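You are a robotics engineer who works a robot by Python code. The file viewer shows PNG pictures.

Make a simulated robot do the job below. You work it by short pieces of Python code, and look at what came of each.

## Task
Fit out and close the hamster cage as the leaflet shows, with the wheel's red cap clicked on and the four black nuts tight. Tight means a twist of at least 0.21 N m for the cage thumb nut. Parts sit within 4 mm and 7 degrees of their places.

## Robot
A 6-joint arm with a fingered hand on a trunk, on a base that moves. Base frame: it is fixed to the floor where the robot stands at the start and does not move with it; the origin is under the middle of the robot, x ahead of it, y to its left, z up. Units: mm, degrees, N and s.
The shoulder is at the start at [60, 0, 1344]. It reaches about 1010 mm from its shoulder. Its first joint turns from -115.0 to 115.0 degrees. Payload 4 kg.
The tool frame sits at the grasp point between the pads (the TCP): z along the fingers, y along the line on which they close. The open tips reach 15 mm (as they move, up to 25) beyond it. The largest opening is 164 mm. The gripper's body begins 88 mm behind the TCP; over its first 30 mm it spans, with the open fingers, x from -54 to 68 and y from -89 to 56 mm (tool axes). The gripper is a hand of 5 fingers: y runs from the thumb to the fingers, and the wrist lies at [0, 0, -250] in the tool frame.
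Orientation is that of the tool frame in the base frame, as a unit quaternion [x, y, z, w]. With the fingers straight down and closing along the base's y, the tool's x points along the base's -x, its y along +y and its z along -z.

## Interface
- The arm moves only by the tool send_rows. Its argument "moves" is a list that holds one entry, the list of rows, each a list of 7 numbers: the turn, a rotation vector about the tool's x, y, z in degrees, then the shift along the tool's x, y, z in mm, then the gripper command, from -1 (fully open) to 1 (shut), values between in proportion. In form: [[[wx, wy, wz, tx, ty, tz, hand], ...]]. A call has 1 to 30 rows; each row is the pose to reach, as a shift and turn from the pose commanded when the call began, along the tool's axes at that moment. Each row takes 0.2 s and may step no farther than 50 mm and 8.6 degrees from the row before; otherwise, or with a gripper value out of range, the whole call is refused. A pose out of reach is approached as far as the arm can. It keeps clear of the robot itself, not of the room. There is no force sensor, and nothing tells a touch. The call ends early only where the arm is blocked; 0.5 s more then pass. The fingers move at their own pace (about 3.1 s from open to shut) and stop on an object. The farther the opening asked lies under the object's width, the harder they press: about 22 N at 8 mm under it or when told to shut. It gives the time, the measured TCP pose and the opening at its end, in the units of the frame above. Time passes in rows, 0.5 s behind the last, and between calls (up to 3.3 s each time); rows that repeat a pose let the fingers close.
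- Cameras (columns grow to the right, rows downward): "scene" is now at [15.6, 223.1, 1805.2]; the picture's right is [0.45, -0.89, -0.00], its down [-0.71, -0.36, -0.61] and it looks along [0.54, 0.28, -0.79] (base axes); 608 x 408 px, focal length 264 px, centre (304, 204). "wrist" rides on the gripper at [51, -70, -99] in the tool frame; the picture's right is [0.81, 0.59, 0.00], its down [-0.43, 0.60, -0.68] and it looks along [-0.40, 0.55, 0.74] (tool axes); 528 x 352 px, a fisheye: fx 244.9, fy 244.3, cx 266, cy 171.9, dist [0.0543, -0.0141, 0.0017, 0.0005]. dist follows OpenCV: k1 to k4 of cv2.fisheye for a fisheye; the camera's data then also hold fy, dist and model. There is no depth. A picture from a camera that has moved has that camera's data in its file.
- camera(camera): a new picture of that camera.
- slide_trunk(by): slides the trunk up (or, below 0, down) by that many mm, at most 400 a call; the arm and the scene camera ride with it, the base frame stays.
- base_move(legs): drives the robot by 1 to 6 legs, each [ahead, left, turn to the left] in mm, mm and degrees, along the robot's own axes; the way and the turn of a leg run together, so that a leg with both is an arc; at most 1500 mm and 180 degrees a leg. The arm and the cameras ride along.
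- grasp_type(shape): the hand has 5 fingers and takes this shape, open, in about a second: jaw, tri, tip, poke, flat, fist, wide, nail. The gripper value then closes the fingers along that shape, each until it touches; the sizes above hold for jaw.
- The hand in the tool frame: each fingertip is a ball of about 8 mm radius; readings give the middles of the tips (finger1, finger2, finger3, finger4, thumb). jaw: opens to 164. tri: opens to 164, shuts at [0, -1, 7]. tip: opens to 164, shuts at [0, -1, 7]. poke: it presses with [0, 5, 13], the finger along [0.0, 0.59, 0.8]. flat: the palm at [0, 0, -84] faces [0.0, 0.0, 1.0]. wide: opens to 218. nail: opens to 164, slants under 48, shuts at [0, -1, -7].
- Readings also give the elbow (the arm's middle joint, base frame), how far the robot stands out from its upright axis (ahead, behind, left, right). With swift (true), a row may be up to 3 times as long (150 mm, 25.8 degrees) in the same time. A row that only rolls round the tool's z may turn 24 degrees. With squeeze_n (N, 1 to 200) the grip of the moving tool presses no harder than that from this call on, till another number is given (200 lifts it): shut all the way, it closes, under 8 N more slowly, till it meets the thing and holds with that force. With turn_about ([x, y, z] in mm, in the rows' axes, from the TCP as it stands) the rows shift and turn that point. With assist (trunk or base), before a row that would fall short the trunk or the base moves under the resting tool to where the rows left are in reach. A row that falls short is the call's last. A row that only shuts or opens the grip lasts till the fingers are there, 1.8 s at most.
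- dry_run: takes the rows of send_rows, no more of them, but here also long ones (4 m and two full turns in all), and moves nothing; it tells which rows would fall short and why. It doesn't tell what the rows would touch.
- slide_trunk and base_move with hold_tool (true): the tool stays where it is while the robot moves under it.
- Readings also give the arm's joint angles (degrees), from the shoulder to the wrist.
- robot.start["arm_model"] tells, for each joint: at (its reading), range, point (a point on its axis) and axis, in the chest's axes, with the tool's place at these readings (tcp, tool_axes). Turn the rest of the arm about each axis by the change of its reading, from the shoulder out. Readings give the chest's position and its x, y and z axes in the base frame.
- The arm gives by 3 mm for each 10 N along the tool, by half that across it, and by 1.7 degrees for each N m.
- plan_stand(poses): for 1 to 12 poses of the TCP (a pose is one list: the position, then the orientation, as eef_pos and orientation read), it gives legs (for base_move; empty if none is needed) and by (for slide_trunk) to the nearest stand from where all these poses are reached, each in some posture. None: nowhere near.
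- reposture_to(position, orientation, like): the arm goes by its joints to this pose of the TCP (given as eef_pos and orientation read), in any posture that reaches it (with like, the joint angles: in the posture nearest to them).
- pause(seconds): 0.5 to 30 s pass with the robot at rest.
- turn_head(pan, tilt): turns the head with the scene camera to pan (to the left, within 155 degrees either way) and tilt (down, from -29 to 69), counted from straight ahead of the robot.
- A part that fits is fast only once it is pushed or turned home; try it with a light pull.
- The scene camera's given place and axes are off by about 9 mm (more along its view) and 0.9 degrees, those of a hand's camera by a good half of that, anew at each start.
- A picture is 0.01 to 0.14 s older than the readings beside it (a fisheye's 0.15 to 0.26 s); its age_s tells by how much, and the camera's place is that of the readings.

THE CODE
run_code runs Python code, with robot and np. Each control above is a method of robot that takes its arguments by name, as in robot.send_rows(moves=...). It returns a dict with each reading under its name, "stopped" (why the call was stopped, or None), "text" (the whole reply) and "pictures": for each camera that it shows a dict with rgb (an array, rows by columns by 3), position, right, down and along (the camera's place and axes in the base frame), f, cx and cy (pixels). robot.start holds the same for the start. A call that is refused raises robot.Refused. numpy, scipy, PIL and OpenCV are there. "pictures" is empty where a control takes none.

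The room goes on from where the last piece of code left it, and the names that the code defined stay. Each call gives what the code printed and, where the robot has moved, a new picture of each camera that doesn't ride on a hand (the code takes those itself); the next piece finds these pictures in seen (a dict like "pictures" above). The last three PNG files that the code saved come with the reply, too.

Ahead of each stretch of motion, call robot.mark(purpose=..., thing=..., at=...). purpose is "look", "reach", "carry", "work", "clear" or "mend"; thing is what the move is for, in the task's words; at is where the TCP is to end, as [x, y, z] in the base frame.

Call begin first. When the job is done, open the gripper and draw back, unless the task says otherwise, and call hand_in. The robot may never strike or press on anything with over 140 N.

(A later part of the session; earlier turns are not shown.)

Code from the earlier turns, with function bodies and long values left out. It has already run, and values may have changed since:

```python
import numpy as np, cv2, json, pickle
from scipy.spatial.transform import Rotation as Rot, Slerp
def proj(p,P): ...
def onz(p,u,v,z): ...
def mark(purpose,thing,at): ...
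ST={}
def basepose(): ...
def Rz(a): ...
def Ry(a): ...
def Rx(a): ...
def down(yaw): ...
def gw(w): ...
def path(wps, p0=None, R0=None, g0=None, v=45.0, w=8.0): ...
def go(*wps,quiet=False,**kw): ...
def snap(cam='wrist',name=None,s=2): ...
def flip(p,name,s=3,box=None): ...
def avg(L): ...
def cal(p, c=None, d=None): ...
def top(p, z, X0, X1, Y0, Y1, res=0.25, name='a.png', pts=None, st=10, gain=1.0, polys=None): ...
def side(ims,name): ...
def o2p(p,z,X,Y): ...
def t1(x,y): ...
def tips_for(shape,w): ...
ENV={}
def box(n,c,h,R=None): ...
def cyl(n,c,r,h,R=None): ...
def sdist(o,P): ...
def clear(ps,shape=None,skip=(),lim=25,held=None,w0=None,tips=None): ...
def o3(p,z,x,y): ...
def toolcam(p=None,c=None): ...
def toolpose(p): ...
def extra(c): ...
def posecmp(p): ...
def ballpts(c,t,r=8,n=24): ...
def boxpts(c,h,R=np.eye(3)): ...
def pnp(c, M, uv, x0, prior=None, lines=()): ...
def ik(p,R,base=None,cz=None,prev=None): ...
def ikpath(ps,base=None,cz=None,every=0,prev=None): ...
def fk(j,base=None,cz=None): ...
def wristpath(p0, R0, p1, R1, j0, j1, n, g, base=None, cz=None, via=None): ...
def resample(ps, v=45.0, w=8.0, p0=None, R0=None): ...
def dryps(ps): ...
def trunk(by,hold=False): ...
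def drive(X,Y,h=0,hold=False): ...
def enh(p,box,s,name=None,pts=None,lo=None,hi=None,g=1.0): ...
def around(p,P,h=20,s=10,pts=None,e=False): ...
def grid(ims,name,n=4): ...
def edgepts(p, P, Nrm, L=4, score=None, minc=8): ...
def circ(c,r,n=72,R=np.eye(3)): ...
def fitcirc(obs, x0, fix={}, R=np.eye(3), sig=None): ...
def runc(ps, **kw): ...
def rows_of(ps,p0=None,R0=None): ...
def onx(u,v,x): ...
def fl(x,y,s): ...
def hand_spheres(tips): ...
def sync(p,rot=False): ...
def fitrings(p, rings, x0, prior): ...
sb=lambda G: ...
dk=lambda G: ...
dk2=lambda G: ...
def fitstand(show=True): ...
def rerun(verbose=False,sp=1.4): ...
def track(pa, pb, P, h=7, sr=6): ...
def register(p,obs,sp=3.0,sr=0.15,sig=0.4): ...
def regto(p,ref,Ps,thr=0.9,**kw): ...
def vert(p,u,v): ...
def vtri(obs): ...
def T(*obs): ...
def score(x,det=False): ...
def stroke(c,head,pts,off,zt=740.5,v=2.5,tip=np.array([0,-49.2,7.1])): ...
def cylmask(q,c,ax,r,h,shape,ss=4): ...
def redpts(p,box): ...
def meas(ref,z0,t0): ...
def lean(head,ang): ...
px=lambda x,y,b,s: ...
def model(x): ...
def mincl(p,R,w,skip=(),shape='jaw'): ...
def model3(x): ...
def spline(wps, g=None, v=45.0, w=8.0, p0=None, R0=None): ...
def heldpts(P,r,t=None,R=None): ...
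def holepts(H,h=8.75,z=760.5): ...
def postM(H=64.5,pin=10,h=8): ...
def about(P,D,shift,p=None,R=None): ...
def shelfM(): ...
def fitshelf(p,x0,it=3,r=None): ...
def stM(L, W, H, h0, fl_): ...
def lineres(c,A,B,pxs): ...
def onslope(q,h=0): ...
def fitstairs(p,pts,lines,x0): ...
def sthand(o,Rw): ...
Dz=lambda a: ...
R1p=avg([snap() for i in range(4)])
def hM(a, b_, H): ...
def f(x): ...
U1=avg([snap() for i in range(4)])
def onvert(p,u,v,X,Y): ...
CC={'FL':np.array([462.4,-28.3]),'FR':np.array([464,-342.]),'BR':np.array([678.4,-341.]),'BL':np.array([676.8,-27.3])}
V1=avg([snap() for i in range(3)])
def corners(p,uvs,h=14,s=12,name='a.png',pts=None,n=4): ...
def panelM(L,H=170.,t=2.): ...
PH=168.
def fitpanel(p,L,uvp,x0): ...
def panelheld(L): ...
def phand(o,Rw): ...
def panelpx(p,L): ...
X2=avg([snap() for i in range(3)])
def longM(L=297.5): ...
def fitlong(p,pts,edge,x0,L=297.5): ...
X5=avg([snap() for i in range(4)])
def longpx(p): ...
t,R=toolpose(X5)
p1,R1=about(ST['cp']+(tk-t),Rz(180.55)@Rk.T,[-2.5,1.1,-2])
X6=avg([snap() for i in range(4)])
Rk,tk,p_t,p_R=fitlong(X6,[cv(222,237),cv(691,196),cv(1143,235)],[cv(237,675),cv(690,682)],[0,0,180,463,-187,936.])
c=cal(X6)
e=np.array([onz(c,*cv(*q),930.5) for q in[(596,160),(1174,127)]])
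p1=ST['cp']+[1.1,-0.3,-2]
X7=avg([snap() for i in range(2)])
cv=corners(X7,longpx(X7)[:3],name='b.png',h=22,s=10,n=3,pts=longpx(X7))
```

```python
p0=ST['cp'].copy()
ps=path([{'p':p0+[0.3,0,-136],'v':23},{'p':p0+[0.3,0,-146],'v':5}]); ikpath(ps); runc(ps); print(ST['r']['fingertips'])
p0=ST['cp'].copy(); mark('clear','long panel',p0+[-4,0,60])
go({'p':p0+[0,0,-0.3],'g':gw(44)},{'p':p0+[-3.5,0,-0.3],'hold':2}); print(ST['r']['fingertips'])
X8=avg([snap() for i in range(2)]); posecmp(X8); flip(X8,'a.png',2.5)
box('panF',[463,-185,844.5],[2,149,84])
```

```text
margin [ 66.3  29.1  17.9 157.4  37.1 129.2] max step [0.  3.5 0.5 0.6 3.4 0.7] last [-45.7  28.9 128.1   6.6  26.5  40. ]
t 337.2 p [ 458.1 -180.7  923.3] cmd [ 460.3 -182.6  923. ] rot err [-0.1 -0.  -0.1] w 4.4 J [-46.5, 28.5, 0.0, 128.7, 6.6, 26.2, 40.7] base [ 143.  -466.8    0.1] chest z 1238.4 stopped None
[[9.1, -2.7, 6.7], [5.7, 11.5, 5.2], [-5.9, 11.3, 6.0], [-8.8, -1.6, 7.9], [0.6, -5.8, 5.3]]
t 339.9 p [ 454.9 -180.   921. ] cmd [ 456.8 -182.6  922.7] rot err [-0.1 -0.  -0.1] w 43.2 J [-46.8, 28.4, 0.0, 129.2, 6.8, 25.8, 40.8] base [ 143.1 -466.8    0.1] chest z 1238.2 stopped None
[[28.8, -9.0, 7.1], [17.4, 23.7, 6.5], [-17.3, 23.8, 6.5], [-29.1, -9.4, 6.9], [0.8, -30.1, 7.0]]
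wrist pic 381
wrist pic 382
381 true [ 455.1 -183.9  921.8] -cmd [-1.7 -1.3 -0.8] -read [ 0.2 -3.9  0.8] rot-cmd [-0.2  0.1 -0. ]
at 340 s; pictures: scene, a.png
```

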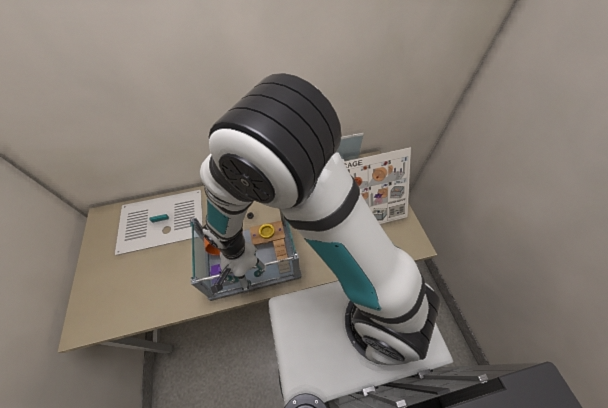

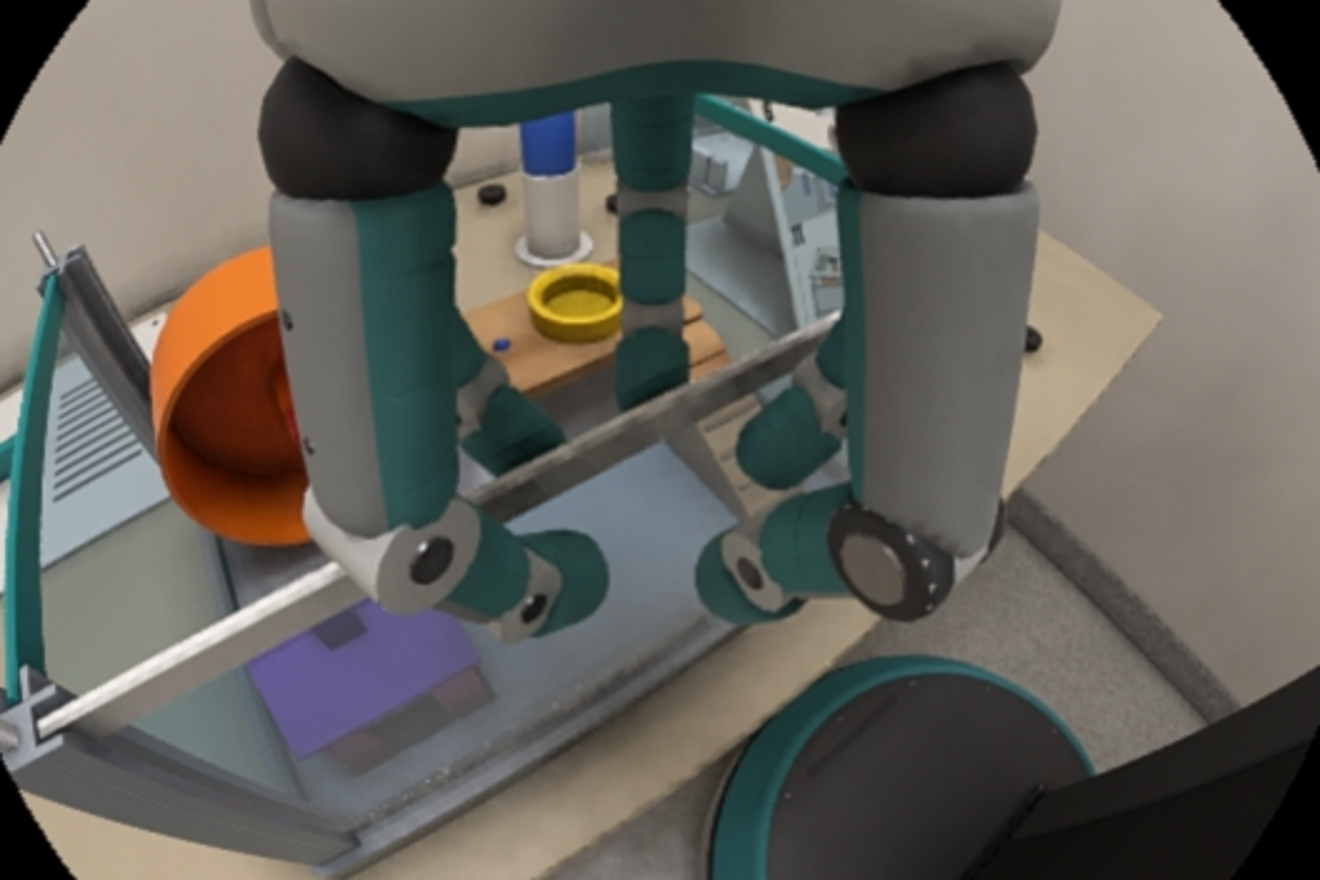

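```python
box('L1',[947.3,-600.3,828],[2,148.8,85],Rz(.5))
for th in(12,16,20,24):
    R=lean(180,th)@down(0.5); o=[]
    for w,X in((44,939.6),(38,938),(36,941),(8,939.5)):
        p=np.array([X,-600.3,901.5])-R[:,2]*7
        o.append((w,X,mincl(p,R,w,skip=('L1',)),mincl(p,R,w,skip=tuple(k for k in ENV if k!='L1'))[0]))
    print(th,o)
# the wall from the table's shadow line and the room corner
side([top(U1,740.5,940,1010,-330,-180,0.25,None),top(R1p,740.5,940,1010,-330,-180,0.25,None)],'a.png')
```

```text
12 [(44, 939.6, (-8.6, 'wall', 'f3p'), 5.3), (38, 938, (-6.0, 'wall', 'f3p'), 1.4), (36, 941, (-8.6, 'wall', 'f3p'), 3.5), (8, 939.5, (-1.9, 'wall', 'f3p'), -9.0)]
16 [(44, 939.6, (-4.4, 'wall', 'f3p'), 4.9), (38, 938, (-1.8, 'wall', 'f3p'), 1.0), (36, 941, (-4.5, 'wall', 'f3p'), 3.2), (8, 939.5, (2.1, 'wall', 'f3p'), -9.2)]
20 [(44, 939.6, (-0.0, 'wall', 'f3p'), 4.4), (38, 938, (2.5, 'wall', 'f3p'), 0.5), (36, 941, (-0.2, 'wall', 'f3p'), 2.8), (8, 939.5, (6.1, 'wall', 'f3p'), -9.4)]
24 [(44, 939.6, (4.5, 'wall', 'f3p'), 3.8), (38, 938, (7.0, 'wall', 'f3p'), -0.1), (36, 941, (4.2, 'wall', 'f3p'), 2.2), (8, 939.5, (10.3, 'wall', 'f3p'), -9.6)]
at 340 s; pictures: a.png
```

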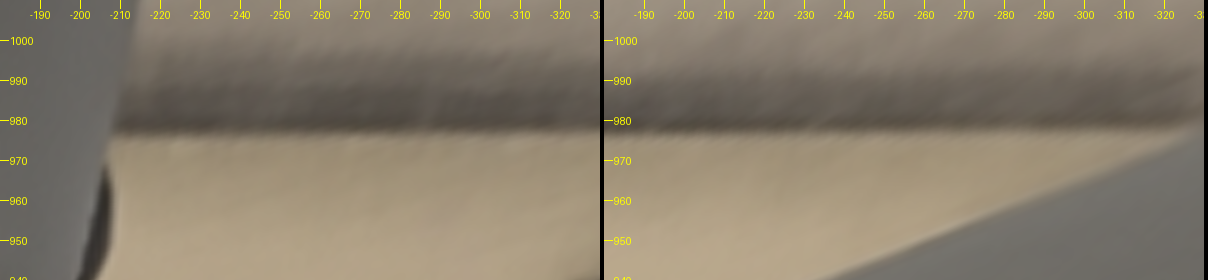

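```python
Rg=lean(180,24)@down(0.5); tipc=np.array([939.2,-600.3,901.5]); pg=tipc-Rg[:,2]*7+[0.6,0.5,-0.8]
p0=ST['cp'].copy()
ps=spline([(p0+[0,0,32],None),([510,-235,1020],None,gw(42)),([700,-420,1065],lean(180,10)@down(0.5)),([865,-570,1030],lean(180,22)@down(0.5)),(pg+[-14,0,55],Rg),(pg+[-3,0,22],None),(pg,None)],v=44); ps+=[ps[-1]]*2
best=clear(ps,w0=44); ikpath(ps)
runc(ps[:2],quiet=True); mark('reach','long panel',pg); runc(ps[2:])
Y2=avg([snap() for i in range(3)]); posecmp(Y2); t,R=toolpose(Y2); flip(Y2,'a.png',2.5); print(ST['r']['stands out'],basepose())
top(Y2,913,920,975,-770,-440,0.24,'b.png',st=10,pts=[t+R[:,2]*7]);
```

```text
rows 20 clear: [('L1', (3.2, 'f3t', 17)), ('wall', (4.6, 'f3p', 19)), ('panF', (24.3, 'f2t', 0))]
margin [ 66.3  30.1  17.6 152.1  40.4 130.8] max step [5.5 6.6 6.6 2.5 4.8 4.8] last [ 12.   59.9  73.1  11.9  23.9 -22.3]
t 345.2 p [ 936.3 -599.4  906.4] cmd [ 937.  -599.8  907.1] rot err [0.  0.1 0.1] w 41.6 J [11.8, 58.9, 0.0, 74.7, 12.1, 23.4, -22.6] base [ 143.1 -466.8    0.1] chest z 1238.3 stopped None
wrist pic 383
wrist pic 384
wrist pic 385
383 true [ 936.2 -600.6  907.8] -cmd [-0.7 -0.8  0.7] -read [-0.1 -1.2  1.4] rot-cmd [-0.   0.1  0.1]
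[836.0, 350.0, 308.0, 308.0] [ 143.1 -466.8    0.1]
at 345 s; pictures: scene, a.png, b.png
```

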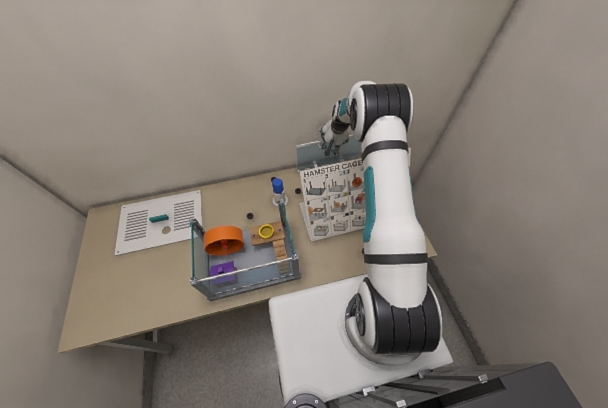

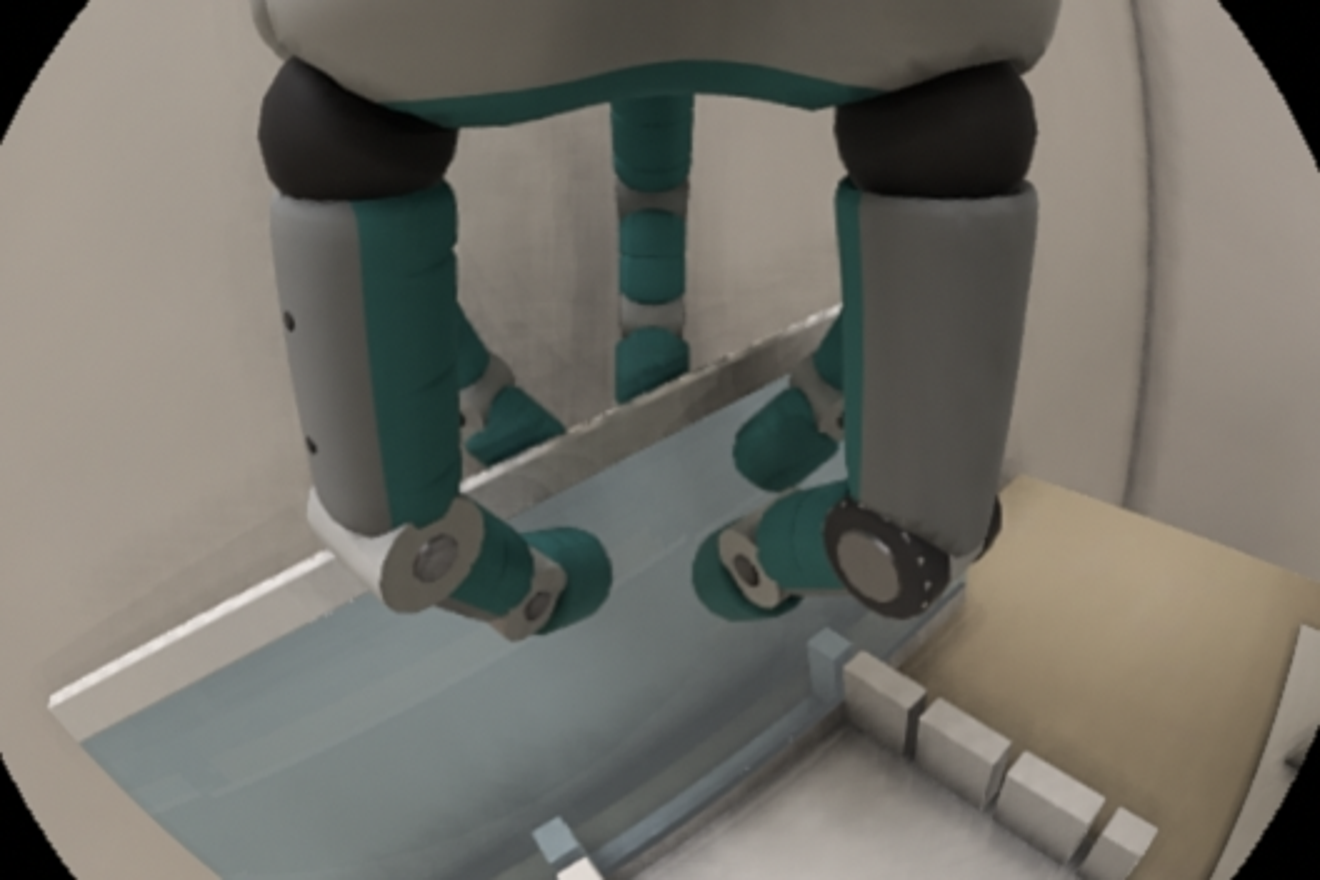

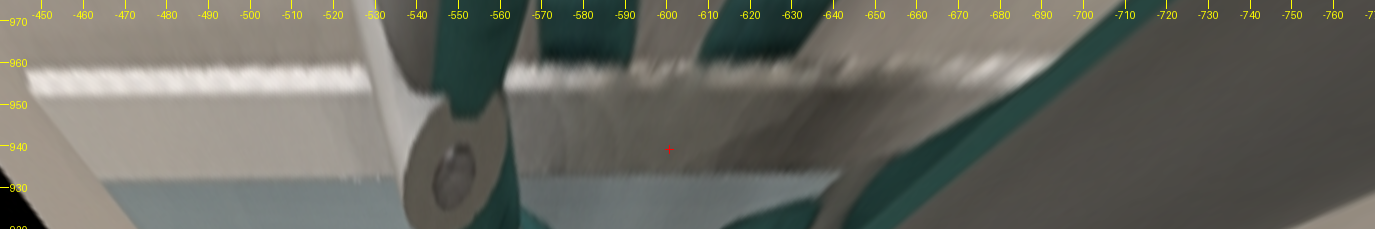

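```python
ca=corners(X2,[fl(48,586,2.5),fl(50,718,2.5)],name='a.png',h=12,s=16,n=2); cb=corners(Y2,[fl(50,703,2.5)],name='b.png',h=12,s=16,n=2)
for z in(913,915,917,919):
    print(z,'X2 L1',onz(cal(X2),*fl(46,591,2.5),z).round(1),'Y2 L1',onz(cal(Y2),*fl(48,708,2.5),z).round(1),'X2 L2',onz(cal(X2),*fl(48,725,2.5),z).round(1),'V1 L2',onz(cal(V1),*fl(1010,810,2.5),z).round(1))
c=cal(Y2); print(c['position'], 'comb',[onz(c,*fl(x,y,2.5),795).round(1) for x,y in((845,667),(866,651),(808,642),(828,628))])
```

```text
913 X2 L1 [ 945.8 -451.5  913. ] Y2 L1 [ 952.8 -447.2  913. ] X2 L2 [ 906.7 -451.9  913. ] V1 L2 [ 899.8 -454.5  913. ]
915 X2 L1 [ 943.3 -453.5  915. ] Y2 L1 [ 948.4 -450.7  915. ] X2 L2 [ 904.9 -453.8  915. ] V1 L2 [ 900.  -455.6  915. ]
917 X2 L1 [ 940.8 -455.4  917. ] Y2 L1 [ 944.  -454.2  917. ] X2 L2 [ 903.2 -455.8  917. ] V1 L2 [ 900.2 -456.8  917. ]
919 X2 L1 [ 938.3 -457.4  919. ] Y2 L1 [ 939.6 -457.6  919. ] X2 L2 [ 901.5 -457.7  919. ] V1 L2 [ 900.4 -458.   919. ]
[ 825.9 -548.   970.9] comb [array([ 934.9, -652.1,  795. ]), array([ 934.3, -662.8,  795. ]), array([ 954.2, -652. ,  795. ]), array([ 953.6, -662.3,  795. ])]
at 345 s; pictures: a.png, b.png
```

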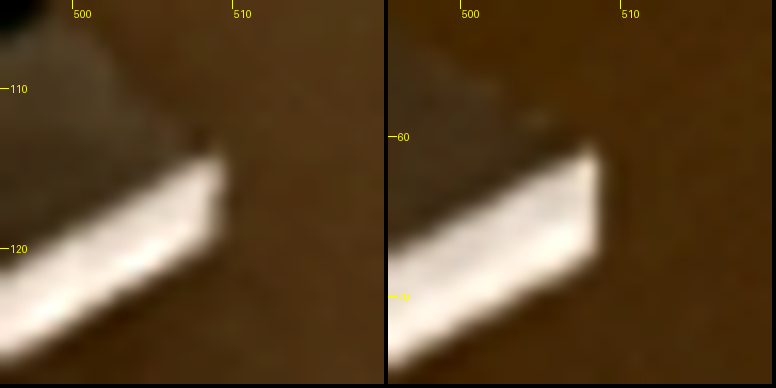

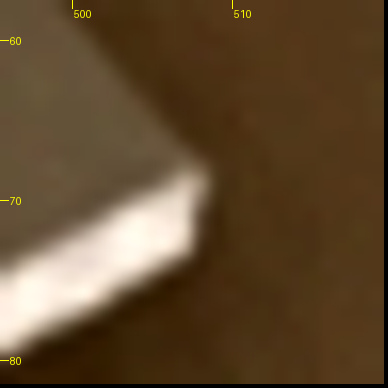

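```python
import inspect
p=snap(); flip(p,'a.png',2)
print(ST['r']['text'])
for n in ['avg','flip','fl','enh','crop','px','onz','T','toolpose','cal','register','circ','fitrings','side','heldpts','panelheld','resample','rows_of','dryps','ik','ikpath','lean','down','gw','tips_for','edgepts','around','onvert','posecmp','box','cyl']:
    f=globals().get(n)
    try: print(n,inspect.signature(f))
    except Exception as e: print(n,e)
print({k:v for k,v in ENV.items()}.keys())
```

```text
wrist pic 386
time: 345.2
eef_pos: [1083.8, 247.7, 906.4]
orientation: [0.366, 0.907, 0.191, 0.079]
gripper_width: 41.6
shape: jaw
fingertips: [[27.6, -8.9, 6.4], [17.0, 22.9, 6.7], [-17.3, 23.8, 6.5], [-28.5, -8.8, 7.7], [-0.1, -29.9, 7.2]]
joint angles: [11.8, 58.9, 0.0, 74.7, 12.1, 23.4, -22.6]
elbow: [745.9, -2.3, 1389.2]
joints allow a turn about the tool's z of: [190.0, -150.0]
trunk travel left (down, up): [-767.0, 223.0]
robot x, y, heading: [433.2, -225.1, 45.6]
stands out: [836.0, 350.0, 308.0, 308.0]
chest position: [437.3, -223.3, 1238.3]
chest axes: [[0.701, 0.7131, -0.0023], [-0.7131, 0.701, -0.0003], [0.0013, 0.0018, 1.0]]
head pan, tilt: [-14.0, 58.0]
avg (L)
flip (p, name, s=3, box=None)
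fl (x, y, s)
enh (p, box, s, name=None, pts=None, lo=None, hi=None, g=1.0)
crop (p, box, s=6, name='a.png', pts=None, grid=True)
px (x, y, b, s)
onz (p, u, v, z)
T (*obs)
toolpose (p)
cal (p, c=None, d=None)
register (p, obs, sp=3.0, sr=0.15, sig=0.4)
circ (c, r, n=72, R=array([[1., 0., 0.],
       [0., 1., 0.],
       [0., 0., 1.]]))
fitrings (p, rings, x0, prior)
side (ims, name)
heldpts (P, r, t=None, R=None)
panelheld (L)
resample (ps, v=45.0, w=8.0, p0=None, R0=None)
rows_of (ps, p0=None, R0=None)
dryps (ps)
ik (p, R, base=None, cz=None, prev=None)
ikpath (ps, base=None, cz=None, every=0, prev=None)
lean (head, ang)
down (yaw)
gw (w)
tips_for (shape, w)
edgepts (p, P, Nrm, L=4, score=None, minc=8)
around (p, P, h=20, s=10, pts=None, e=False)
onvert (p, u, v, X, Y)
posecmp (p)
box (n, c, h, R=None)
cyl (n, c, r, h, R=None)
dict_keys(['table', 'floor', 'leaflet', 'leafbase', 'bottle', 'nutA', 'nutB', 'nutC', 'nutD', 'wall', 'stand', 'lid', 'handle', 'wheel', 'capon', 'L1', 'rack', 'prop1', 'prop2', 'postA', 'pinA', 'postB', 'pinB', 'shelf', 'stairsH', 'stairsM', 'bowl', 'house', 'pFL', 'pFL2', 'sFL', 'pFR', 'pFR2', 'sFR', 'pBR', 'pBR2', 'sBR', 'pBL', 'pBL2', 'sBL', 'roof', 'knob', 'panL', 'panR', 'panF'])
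at 345 s; pictures: a.png
```

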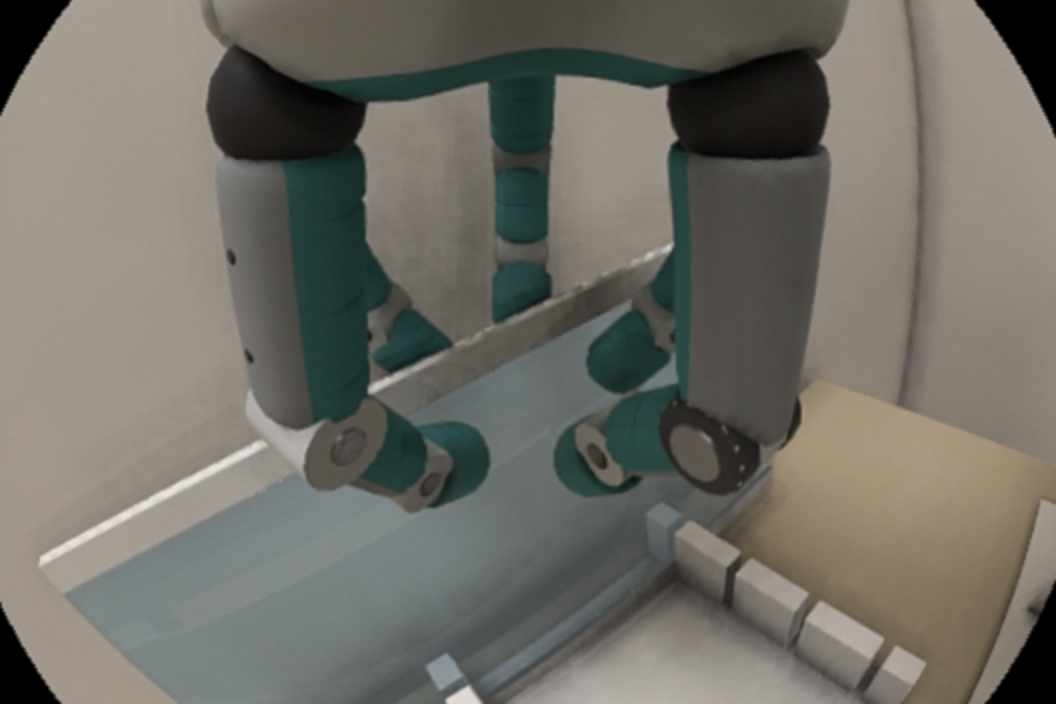

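```python
mark('reach','long panel',[939,-603,910])
c=ST['cp'].copy()
r=go({'p':c+np.array([1.5,-3,3]),'g':gw(36)},{'p':c+np.array([2.5,-3,3]),'g':1.0},{'hold':3},squeeze_n=15)
p=snap(); flip(p,'a.png',2); print(ST['r']['text'])
```

```text
t 347.9 p [ 936.1 -603.   907.7] cmd [ 939.5 -602.8  910.1] rot err [-0.2  0.8 -0.1] w 4.2 J [12.0, 59.1, 0.0, 73.9, 11.0, 24.6, -21.7] base [ 143.  -466.8    0.1] chest z 1238.2 stopped None
wrist pic 387
time: 347.9
eef_pos: [1086.2, 245.0, 907.7]
orientation: [0.367, 0.908, 0.185, 0.079]
gripper_width: 4.2
shape: jaw
fingertips: [[8.1, -2.2, 6.7], [10.0, 15.5, 7.8], [-8.2, 15.9, 7.6], [-9.2, -3.3, 9.2], [0.2, -8.0, 6.0]]
joint angles: [12.0, 59.1, 0.0, 73.9, 11.0, 24.6, -21.7]
elbow: [748.5, -5.8, 1388.4]
joints allow a turn about the tool's z of: [190.0, -150.0]
trunk travel left (down, up): [-767.0, 223.0]
robot x, y, heading: [433.2, -225.2, 45.6]
stands out: [831.0, 350.0, 308.0, 308.0]
chest position: [437.4, -223.4, 1238.2]
chest axes: [[0.7011, 0.7131, -0.0022], [-0.7131, 0.7011, -0.0002], [0.0014, 0.0018, 1.0]]
head pan, tilt: [-14.0, 58.0]
at 348 s; pictures: scene, a.png
```

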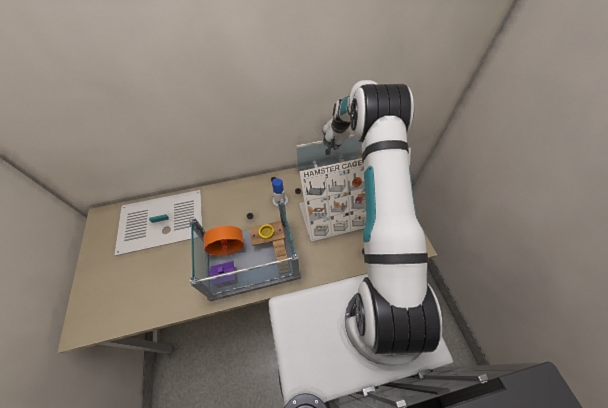

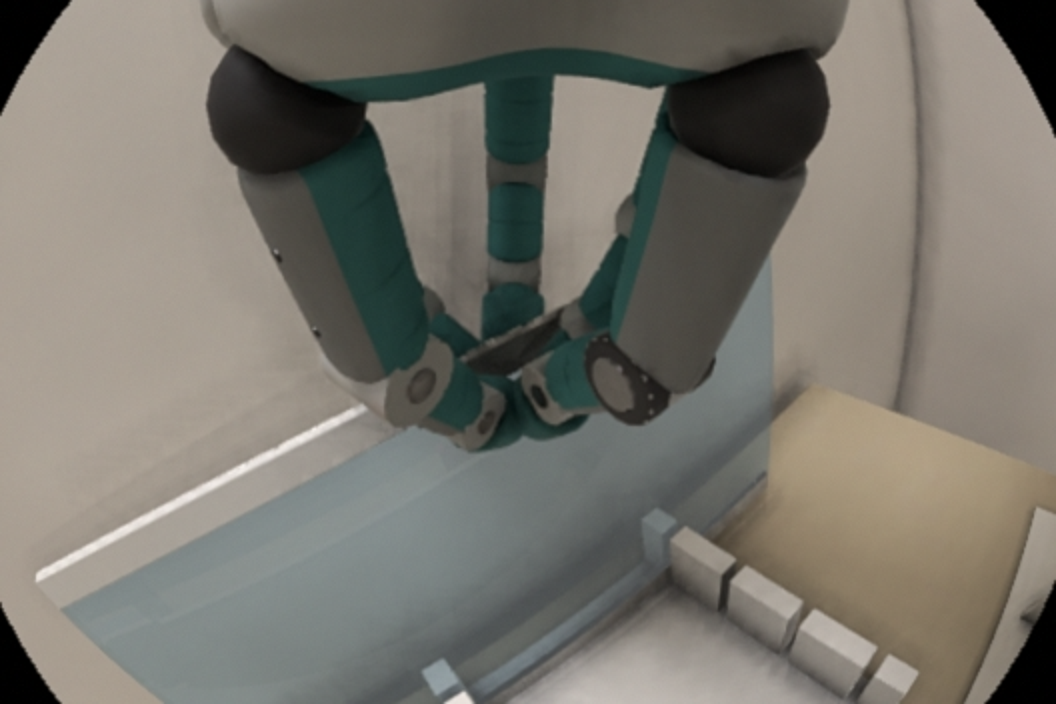

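```python
mark('carry','long panel',[677,-184,913])
c=ST['cp'].copy(); z=c[2]; Y=c[1]
D=down(0.5)
wps=[{'p':[939.5,Y,z+10],'R':lean(180,21)@D},{'p':[939.5,Y,z+26],'R':lean(180,20)@D},{'p':[937,Y,z+40],'R':lean(180,19)@D},{'p':[926,Y,z+48],'R':lean(180,13)@D},{'p':[911,Y,z+60],'R':lean(180,6)@D},{'p':[895,Y,z+80],'R':lean(180,1)@D},{'p':[890,Y,z+92],'R':D},{'hold':2}]
ps=path(wps); print(len(ps))
for q in ps: print(mincl(q[0],q[1],5,skip=('L1',)))
r=runc(ps)
p=snap(); Z1=p; flip(p,'a.png',2)
```

```text
10
(5.3, 'wall', 'f3p')
(4.4, 'wall', 'f3p')
(6.0, 'wall', 'f3p')
(11.7, 'wall', 'f3p')
(21.0, 'wall', 'f3p')
(30.4, 'wall', 'wrist')
(31.0, 'wall', 'wrist')
(31.0, 'wall', 'wrist')
(31.0, 'wall', 'wrist')
(31.0, 'wall', 'wrist')
t 350.1 p [ 888.  -602.3 1000.8] cmd [ 890.  -602.8 1002.1] rot err [-0.1  0.2  0.2] w 4.3 J [11.2, 56.6, 0.0, 60.1, 0.0, 63.3, -11.8] base [ 143.1 -466.8    0.1] chest z 1238.2 stopped None
wrist pic 388
at 350 s; pictures: scene, a.png
```

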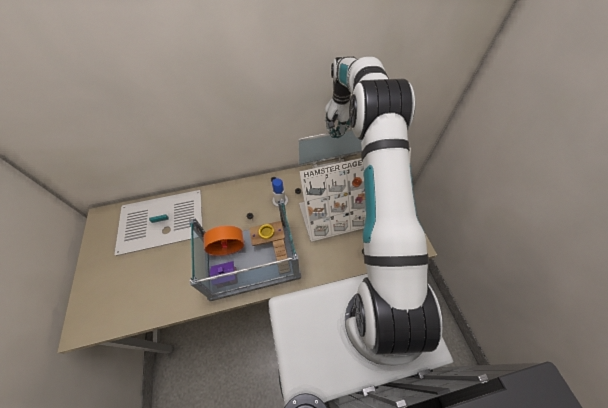

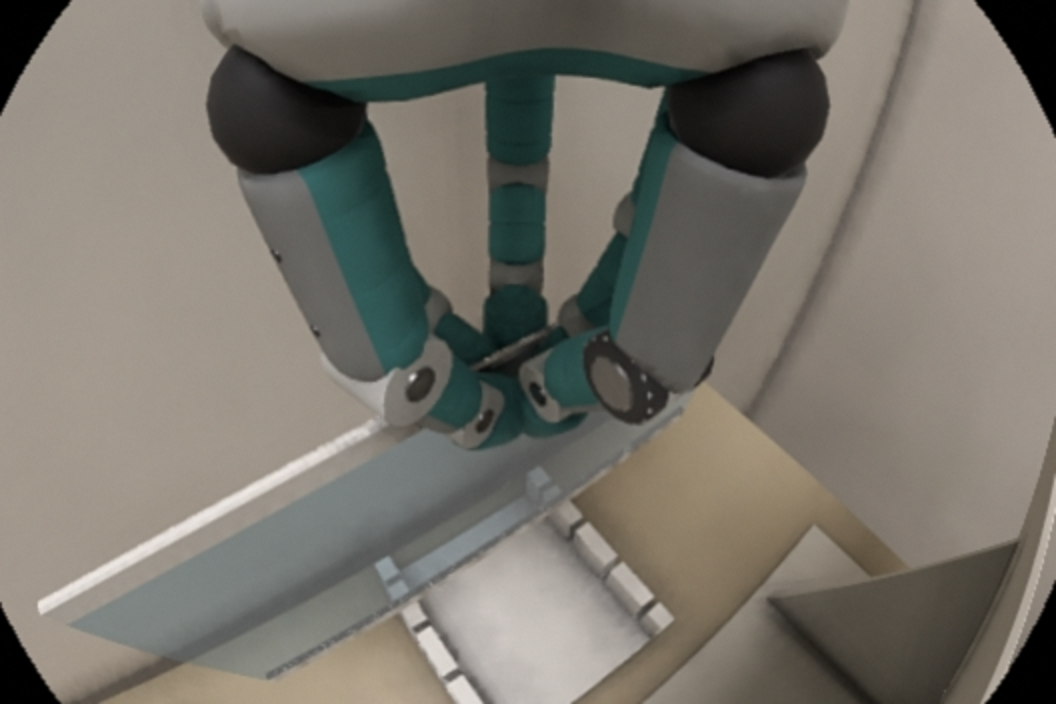

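```python
print(longM()); print(longpx(Z1)); print(p_t,p_R)
cv=corners(Z1,[fl(42,606,2),fl(268,674,2),fl(683,408,2),fl(200,518,2),fl(350,436,2),fl(500,520,2)],h=14,s=12,name='a.png',n=3)
```

```text
[[   2.  -148.8  168. ]
 [   2.  -148.8   10. ]
 [   2.   148.8   10. ]
 [   2.   148.8  168. ]]
[[509.5  50.3]
 [392.9  12.7]
 [182.4 147.1]
 [391.6 112.8]
 [264.4 178.9]]
[ -1.   16.9 161.2] [[-0.  -1.  -0. ]
 [-1.   0.  -0.1]
 [ 0.1  0.  -1. ]]
at 350 s; pictures: a.png
```

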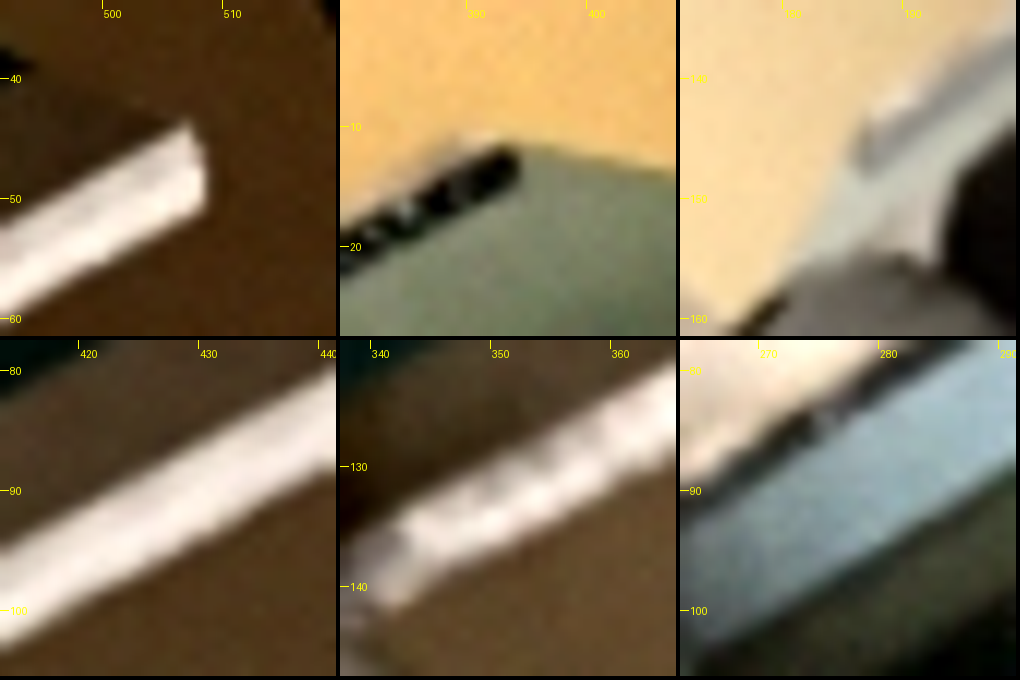

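```python
Rk,tk,p_t,p_R=fitlong(Z1,[cv(190,119),cv(514,143),cv(862,128)],[cv(170,460),cv(545,432)],[0,0,180,900,-603,842])
print(p_t,Rot.from_matrix(p_R).as_rotvec(degrees=True))
ph,Rh=phand([677.3,-184,959],Rz(180.55)); print(ph,Rot.from_matrix(Rh@down(0).T).as_rotvec(degrees=True))
print(ik(ph,Rh))
print(CC)
```

```text
pose [  -6.03    1.85  180.68  907.94 -598.86  833.54] +- [0.51 0.99 0.31 0.52 0.74 1.1 ] res [ 0.2  0.1 -0.3  0.   0.1 -0.  -0.1 -0. ]
[  4.8  19.4 169.2] [ 125.6 -126.     5.6]
[ 669.7 -192.2 1129. ] [1.1 4.  0.3]
(array([-29. ,  24.9,  94.5,   3.3,  63.6,  27.2]), np.float64(572.0938071096896))
{'FL': array([462.4, -28.3]), 'FR': array([ 464., -342.]), 'BR': array([ 678.4, -341. ]), 'BL': array([676.8, -27.3])}
at 350 s; pictures: none, as the robot has not moved
```

```python
ps=spline([([858,-540,1078],None),([825,-400,1128],None),([770,-250,1148],Rh),(ph+np.array([6,-3,8]),Rh)],v=45)
ps+=path([{'p':ph,'R':Rh,'v':8},{'hold':2}],p0=ps[-1][0],R0=ps[-1][1])
print(len(ps))
t,R=ST['cp'],ST['cR']
pts=np.array([[0,y,z] for y in np.linspace(-148.8,148.8,31) for z in np.linspace(0,168,15)])
held=np.c_[pts@p_R.T+p_t,np.full(len(pts),2.)]
try:
    print(clear(ps,held=held,skip=('L1',),w0=5))
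except Exception as e: print('err',e); print(panelheld(297.5)[:3])
ikpath(ps,every=3)
```

```text
17
rows 17 clear: [('sBL', (6.9, 'held', 16)), ('sBR', (7.0, 'held', 13))]
{'sBR': (7.0, 'held', 13), 'sBL': (6.9, 'held', 16)}
0 [  9.7  51.9  63.5   0.   64.6 -10.1] 685
3 [ 0.9 39.6 74.3  0.  66.1 -1.3] 651
6 [-10.5  35.5  76.7   0.6  68.9   9.9] 643
9 [-21.7  32.9  79.4   2.7  71.   20.5] 633
12 [-28.7  24.9  93.9   3.2  64.2  27. ] 575
15 [-29.   24.9  94.5   3.3  63.6  27.2] 572
16 [-29.   24.9  94.5   3.3  63.6  27.2] 572
margin [ 83.   42.9  52.5 160.7   9.2 144.8] max step [3.9 5.4 7.2 0.8 3.2 3.8] last [-29.   24.9  94.5   3.3  63.6  27.2]
at 350 s; pictures: none, as the robot has not moved
```

```python
r=runc(ps)
p=snap(); Z2=p; flip(p,'b.png',2)
print(longpx(Z2))
sl=np.array([[675.7,-27,930.5],[678.3,-340.5,930.5]])
print(proj(cal(Z2),sl))
L=longpx(Z2)
cv=corners(Z2,[L[0],L[1],L[2],L[3],proj(cal(Z2),sl)[0],proj(cal(Z2),sl)[1]],h=14,s=12,name='a.png',n=3)
```

```text
t 353.6 p [ 668.6 -192.  1127.5] cmd [ 669.7 -192.2 1129. ] rot err [-0.3 -0.3  0.2] w 4.2 J [-29.4, 24.0, 0.0, 95.8, 3.0, 63.0, 27.5] base [ 143.1 -466.8    0.1] chest z 1239.7 stopped None
wrist pic 389
[[507.5  43.5]
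 [393.7  11.5]
 [186.8 144.2]
 [404.3 100.1]
 [284.  165.4]]
[[388.5   8.1]
 [191.8 133. ]]
at 354 s; pictures: scene, b.png, a.png
```

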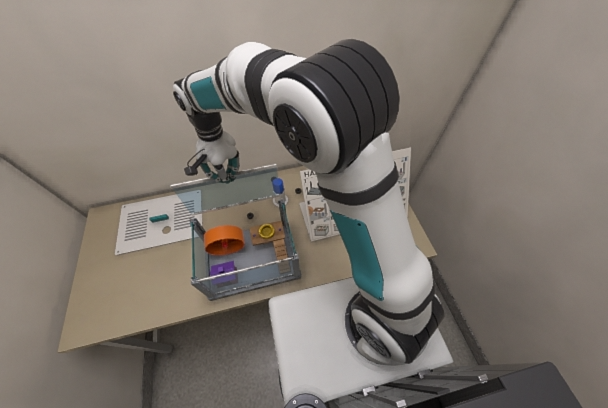

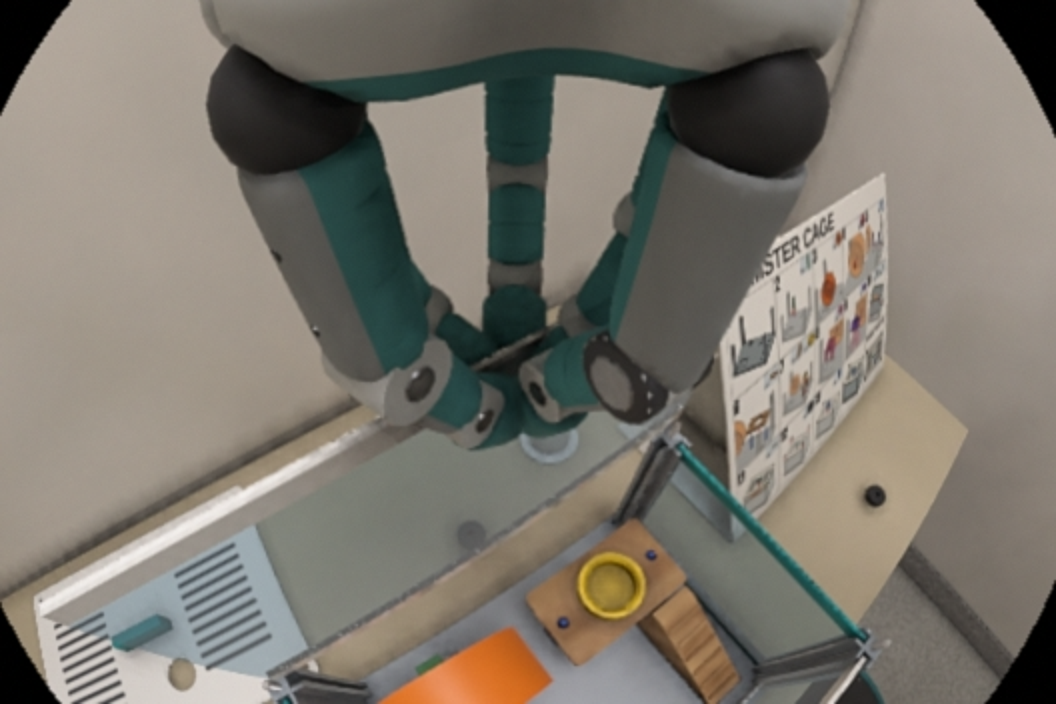

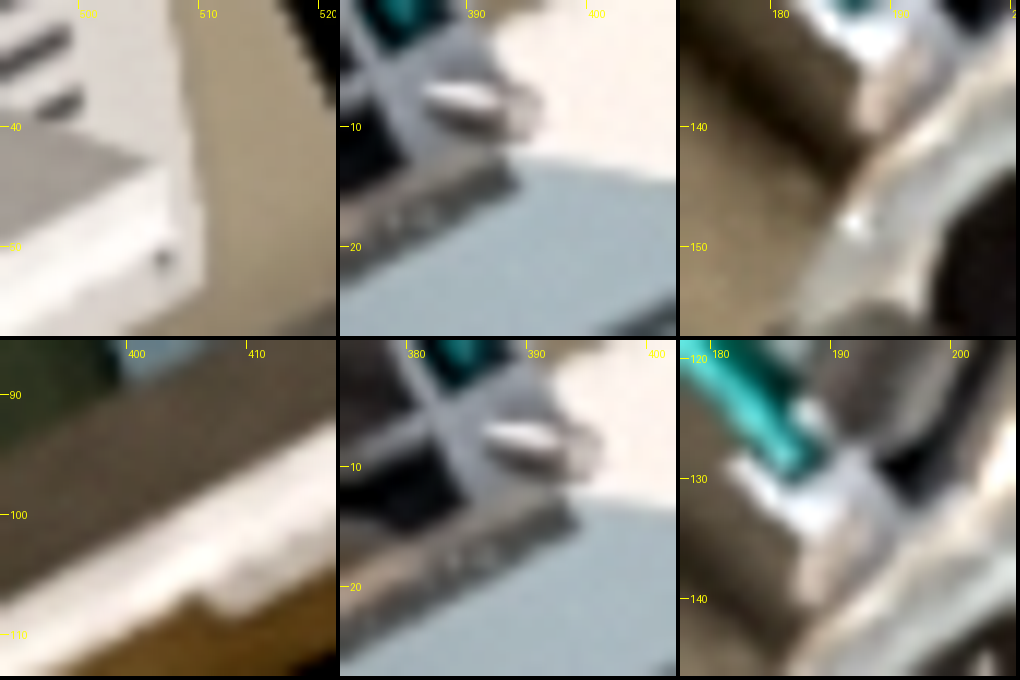

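```python
t,R=toolpose(Z2); Rw=R@p_R; o=t+R@p_t
print(o,Rot.from_matrix(Rw@Rz(180).T).as_rotvec(degrees=True))
ends=np.array([[0,-148.8,0],[0,148.8,0]])@Rw.T+o; print(ends)
top(Z2,930.5,650,705,-60,-5,res=0.1,name='a.png',st=5)
top(Z2,930.5,650,705,-365,-310,res=0.1,name='b.png',st=5)
from PIL import Image
side([Image.open('a.png'),Image.open('b.png')],'a.png')
import os; os.remove('b.png')
```

```text
[ 676.8 -185.5  957.6] [-0.3 -0.1  0.8]
[[ 674.6  -36.7  956.9]
 [ 679.  -334.3  958.4]]
at 354 s; pictures: a.png
```

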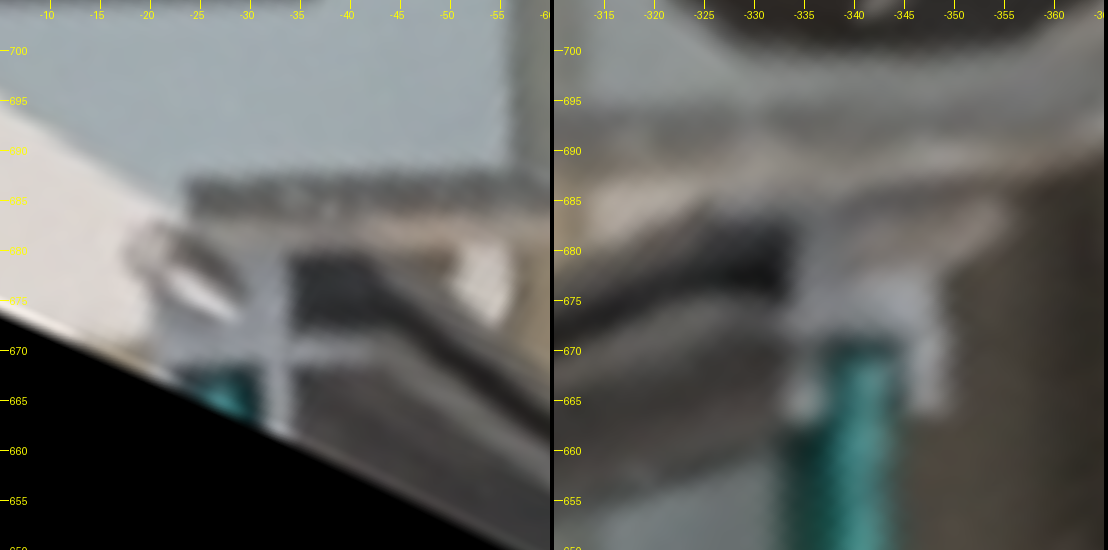

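```python
L=longpx(Z2)
ims=[]
for q in (Z1,Z2):
    for uv in (L[0],L[1],L[2],(L[1]*.7+L[2]*.3+np.array([0,-6]))):
        u,v=uv; b=(int(np.clip(round(u)-11,0,528-22)),int(np.clip(round(v)-11,0,330)))
        ims.append(enh(q,(b[0],b[1],b[0]+22,b[1]+22),12))
grid(ims,'a.png',4)
```

```text
at 354 s; pictures: a.png
```

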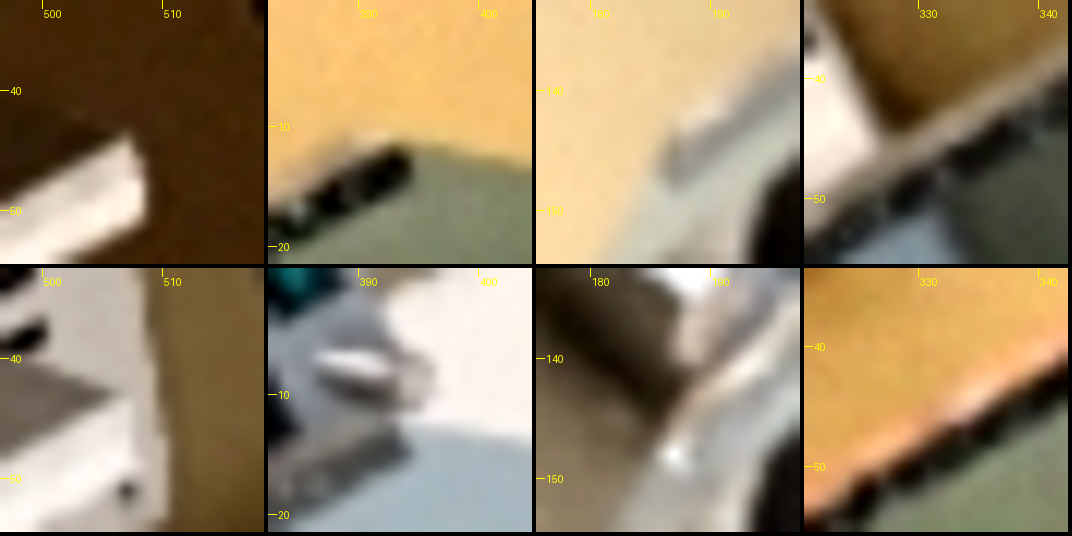

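```python
Rk,tk,p_t,p_R=fitlong(Z2,[(507.1,43.2),(393.3,12.8),(186.5,145.4)],[cv(170,514)],[0,0,180,677,-185,957])
ends=np.array([[0,-148.8,0],[0,148.8,0]])@Rk.T+tk; print(ends, Rot.from_matrix(Rk@Rz(180).T).as_rotvec(degrees=True))
```

```text
pose [  -0.99    0.97  180.75  677.83 -186.45  958.15] +- [0.62 1.2  0.32 0.51 0.85 1.24] res [-0.  -0.   0.1 -0.  -0.   0.   0. ]
[[ 675.9  -37.7  956.5]
 [ 679.8 -335.2  959.8]] [-0.6 -0.6  0.8]
at 354 s; pictures: none, as the robot has not moved
```

```python
Pb=tk+(ST['cp']-toolpose(Z2)[0])
pp,RR=about(Pb,Rz(-0.27)@Rx(0.45)@Ry(0.3),[-0.2,2.2,-21.5])
r=go({'p':pp+np.array([0,0,8]),'R':RR,'v':15},{'p':pp,'v':5},{'hold':2})
p=snap(); Z3=p
t,R=toolpose(Z3); Rw=R@p_R; o=t+R@p_t
ends=np.array([[0,-148.8,0],[0,148.8,0]])@Rw.T+o; print(ends)
def two(p,z,b1,b2,res=0.1,name='a.png',pts=None,st=5):
    top(p,z,*b1,res=res,name=name,st=st,pts=pts); i1=Image.open(name).copy()
    top(p,z,*b2,res=res,name=name,st=st,pts=pts); i2=Image.open(name).copy()
    side([i1,i2],name)
two(Z3,930.5,(650,705,-60,-5),(650,705,-365,-310))
L=longpx(Z3); print(L)
cv=corners(Z3,[L[0],L[1],L[2]],h=14,s=12,name='b.png',n=3)
```

```text
t 354.9 p [ 669.5 -188.9 1106.4] cmd [ 670.3 -191.3 1107.5] rot err [-0.1  0.1 -0. ] w 4.2 J [-29.3, 25.8, 0.0, 96.4, 3.9, 60.7, 27.2] base [ 143.1 -466.8    0.1] chest z 1239.7 stopped None
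wrist pic 390
[[ 676.7  -33.6  936.1]
 [ 677.5 -331.2  936.5]]
[[507.   43.2]
 [393.3  12.8]
 [186.5 145.4]
 [404.2  99.8]
 [283.6 165.5]]
at 355 s; pictures: scene, a.png, b.png
```

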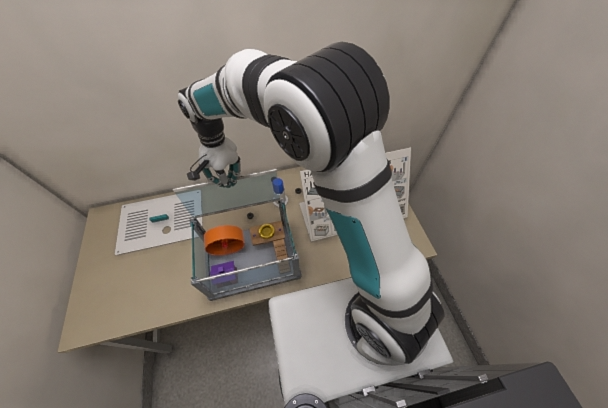

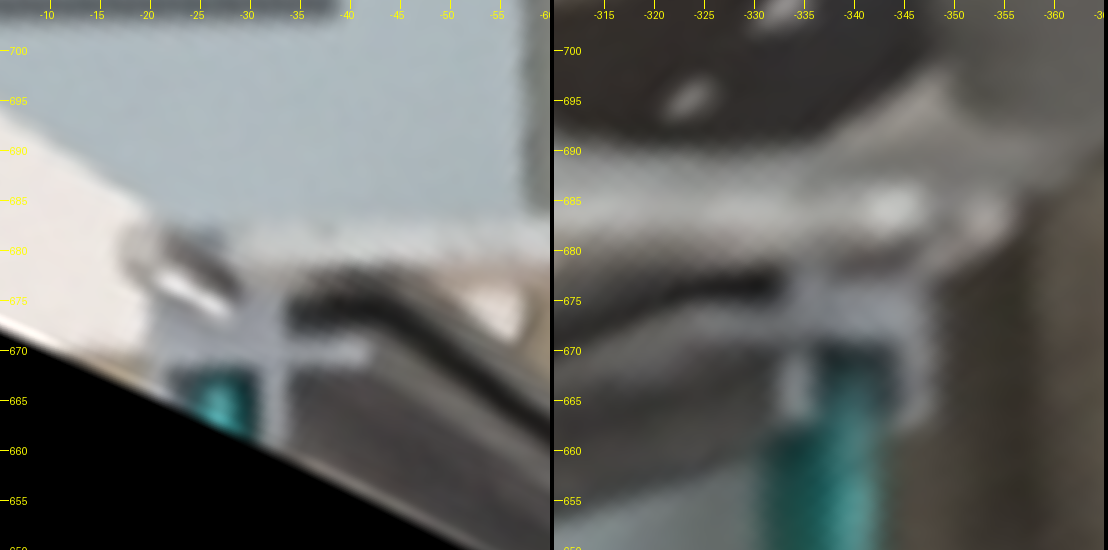

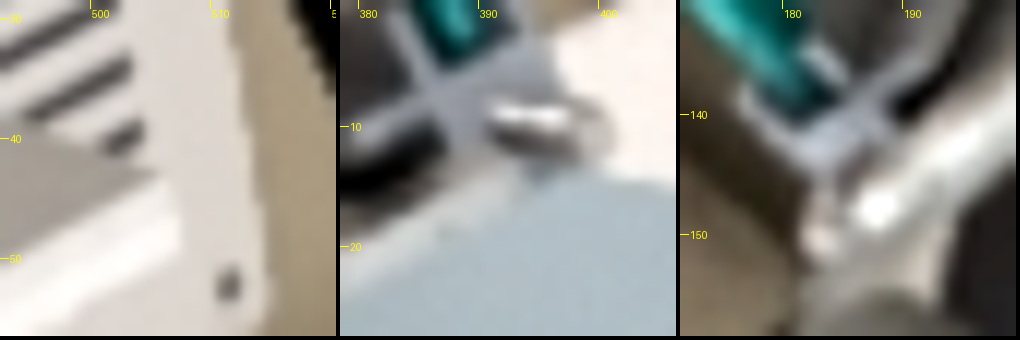

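```python
Pb=o+(ST['cp']-t)
pp,RR=about(Pb,Rz(0.35),[0.4,-0.9,0])
r=go({'p':pp+np.array([0,0,-2]),'R':RR},{'p':pp+np.array([0,0,-12]),'v':5},{'p':pp+np.array([0,0,-28]),'v':8},{'hold':1})
p=snap(); Z4=p; flip(p,'a.png',2)
cv=corners(Z4,[L[0],L[1],L[2]],h=14,s=12,name='b.png',n=3)
```

```text
t 356.5 p [ 669.5 -182.8 1087. ] cmd [ 670.8 -192.3 1079.5] rot err [ 0.2 -0.6  0.1] w 4.3 J [-29.4, 27.6, 0.0, 96.9, 4.3, 57.8, 26.5] base [ 143.1 -466.5    0.1] chest z 1239.9 stopped None
wrist pic 391
at 356 s; pictures: scene, a.png, b.png
```

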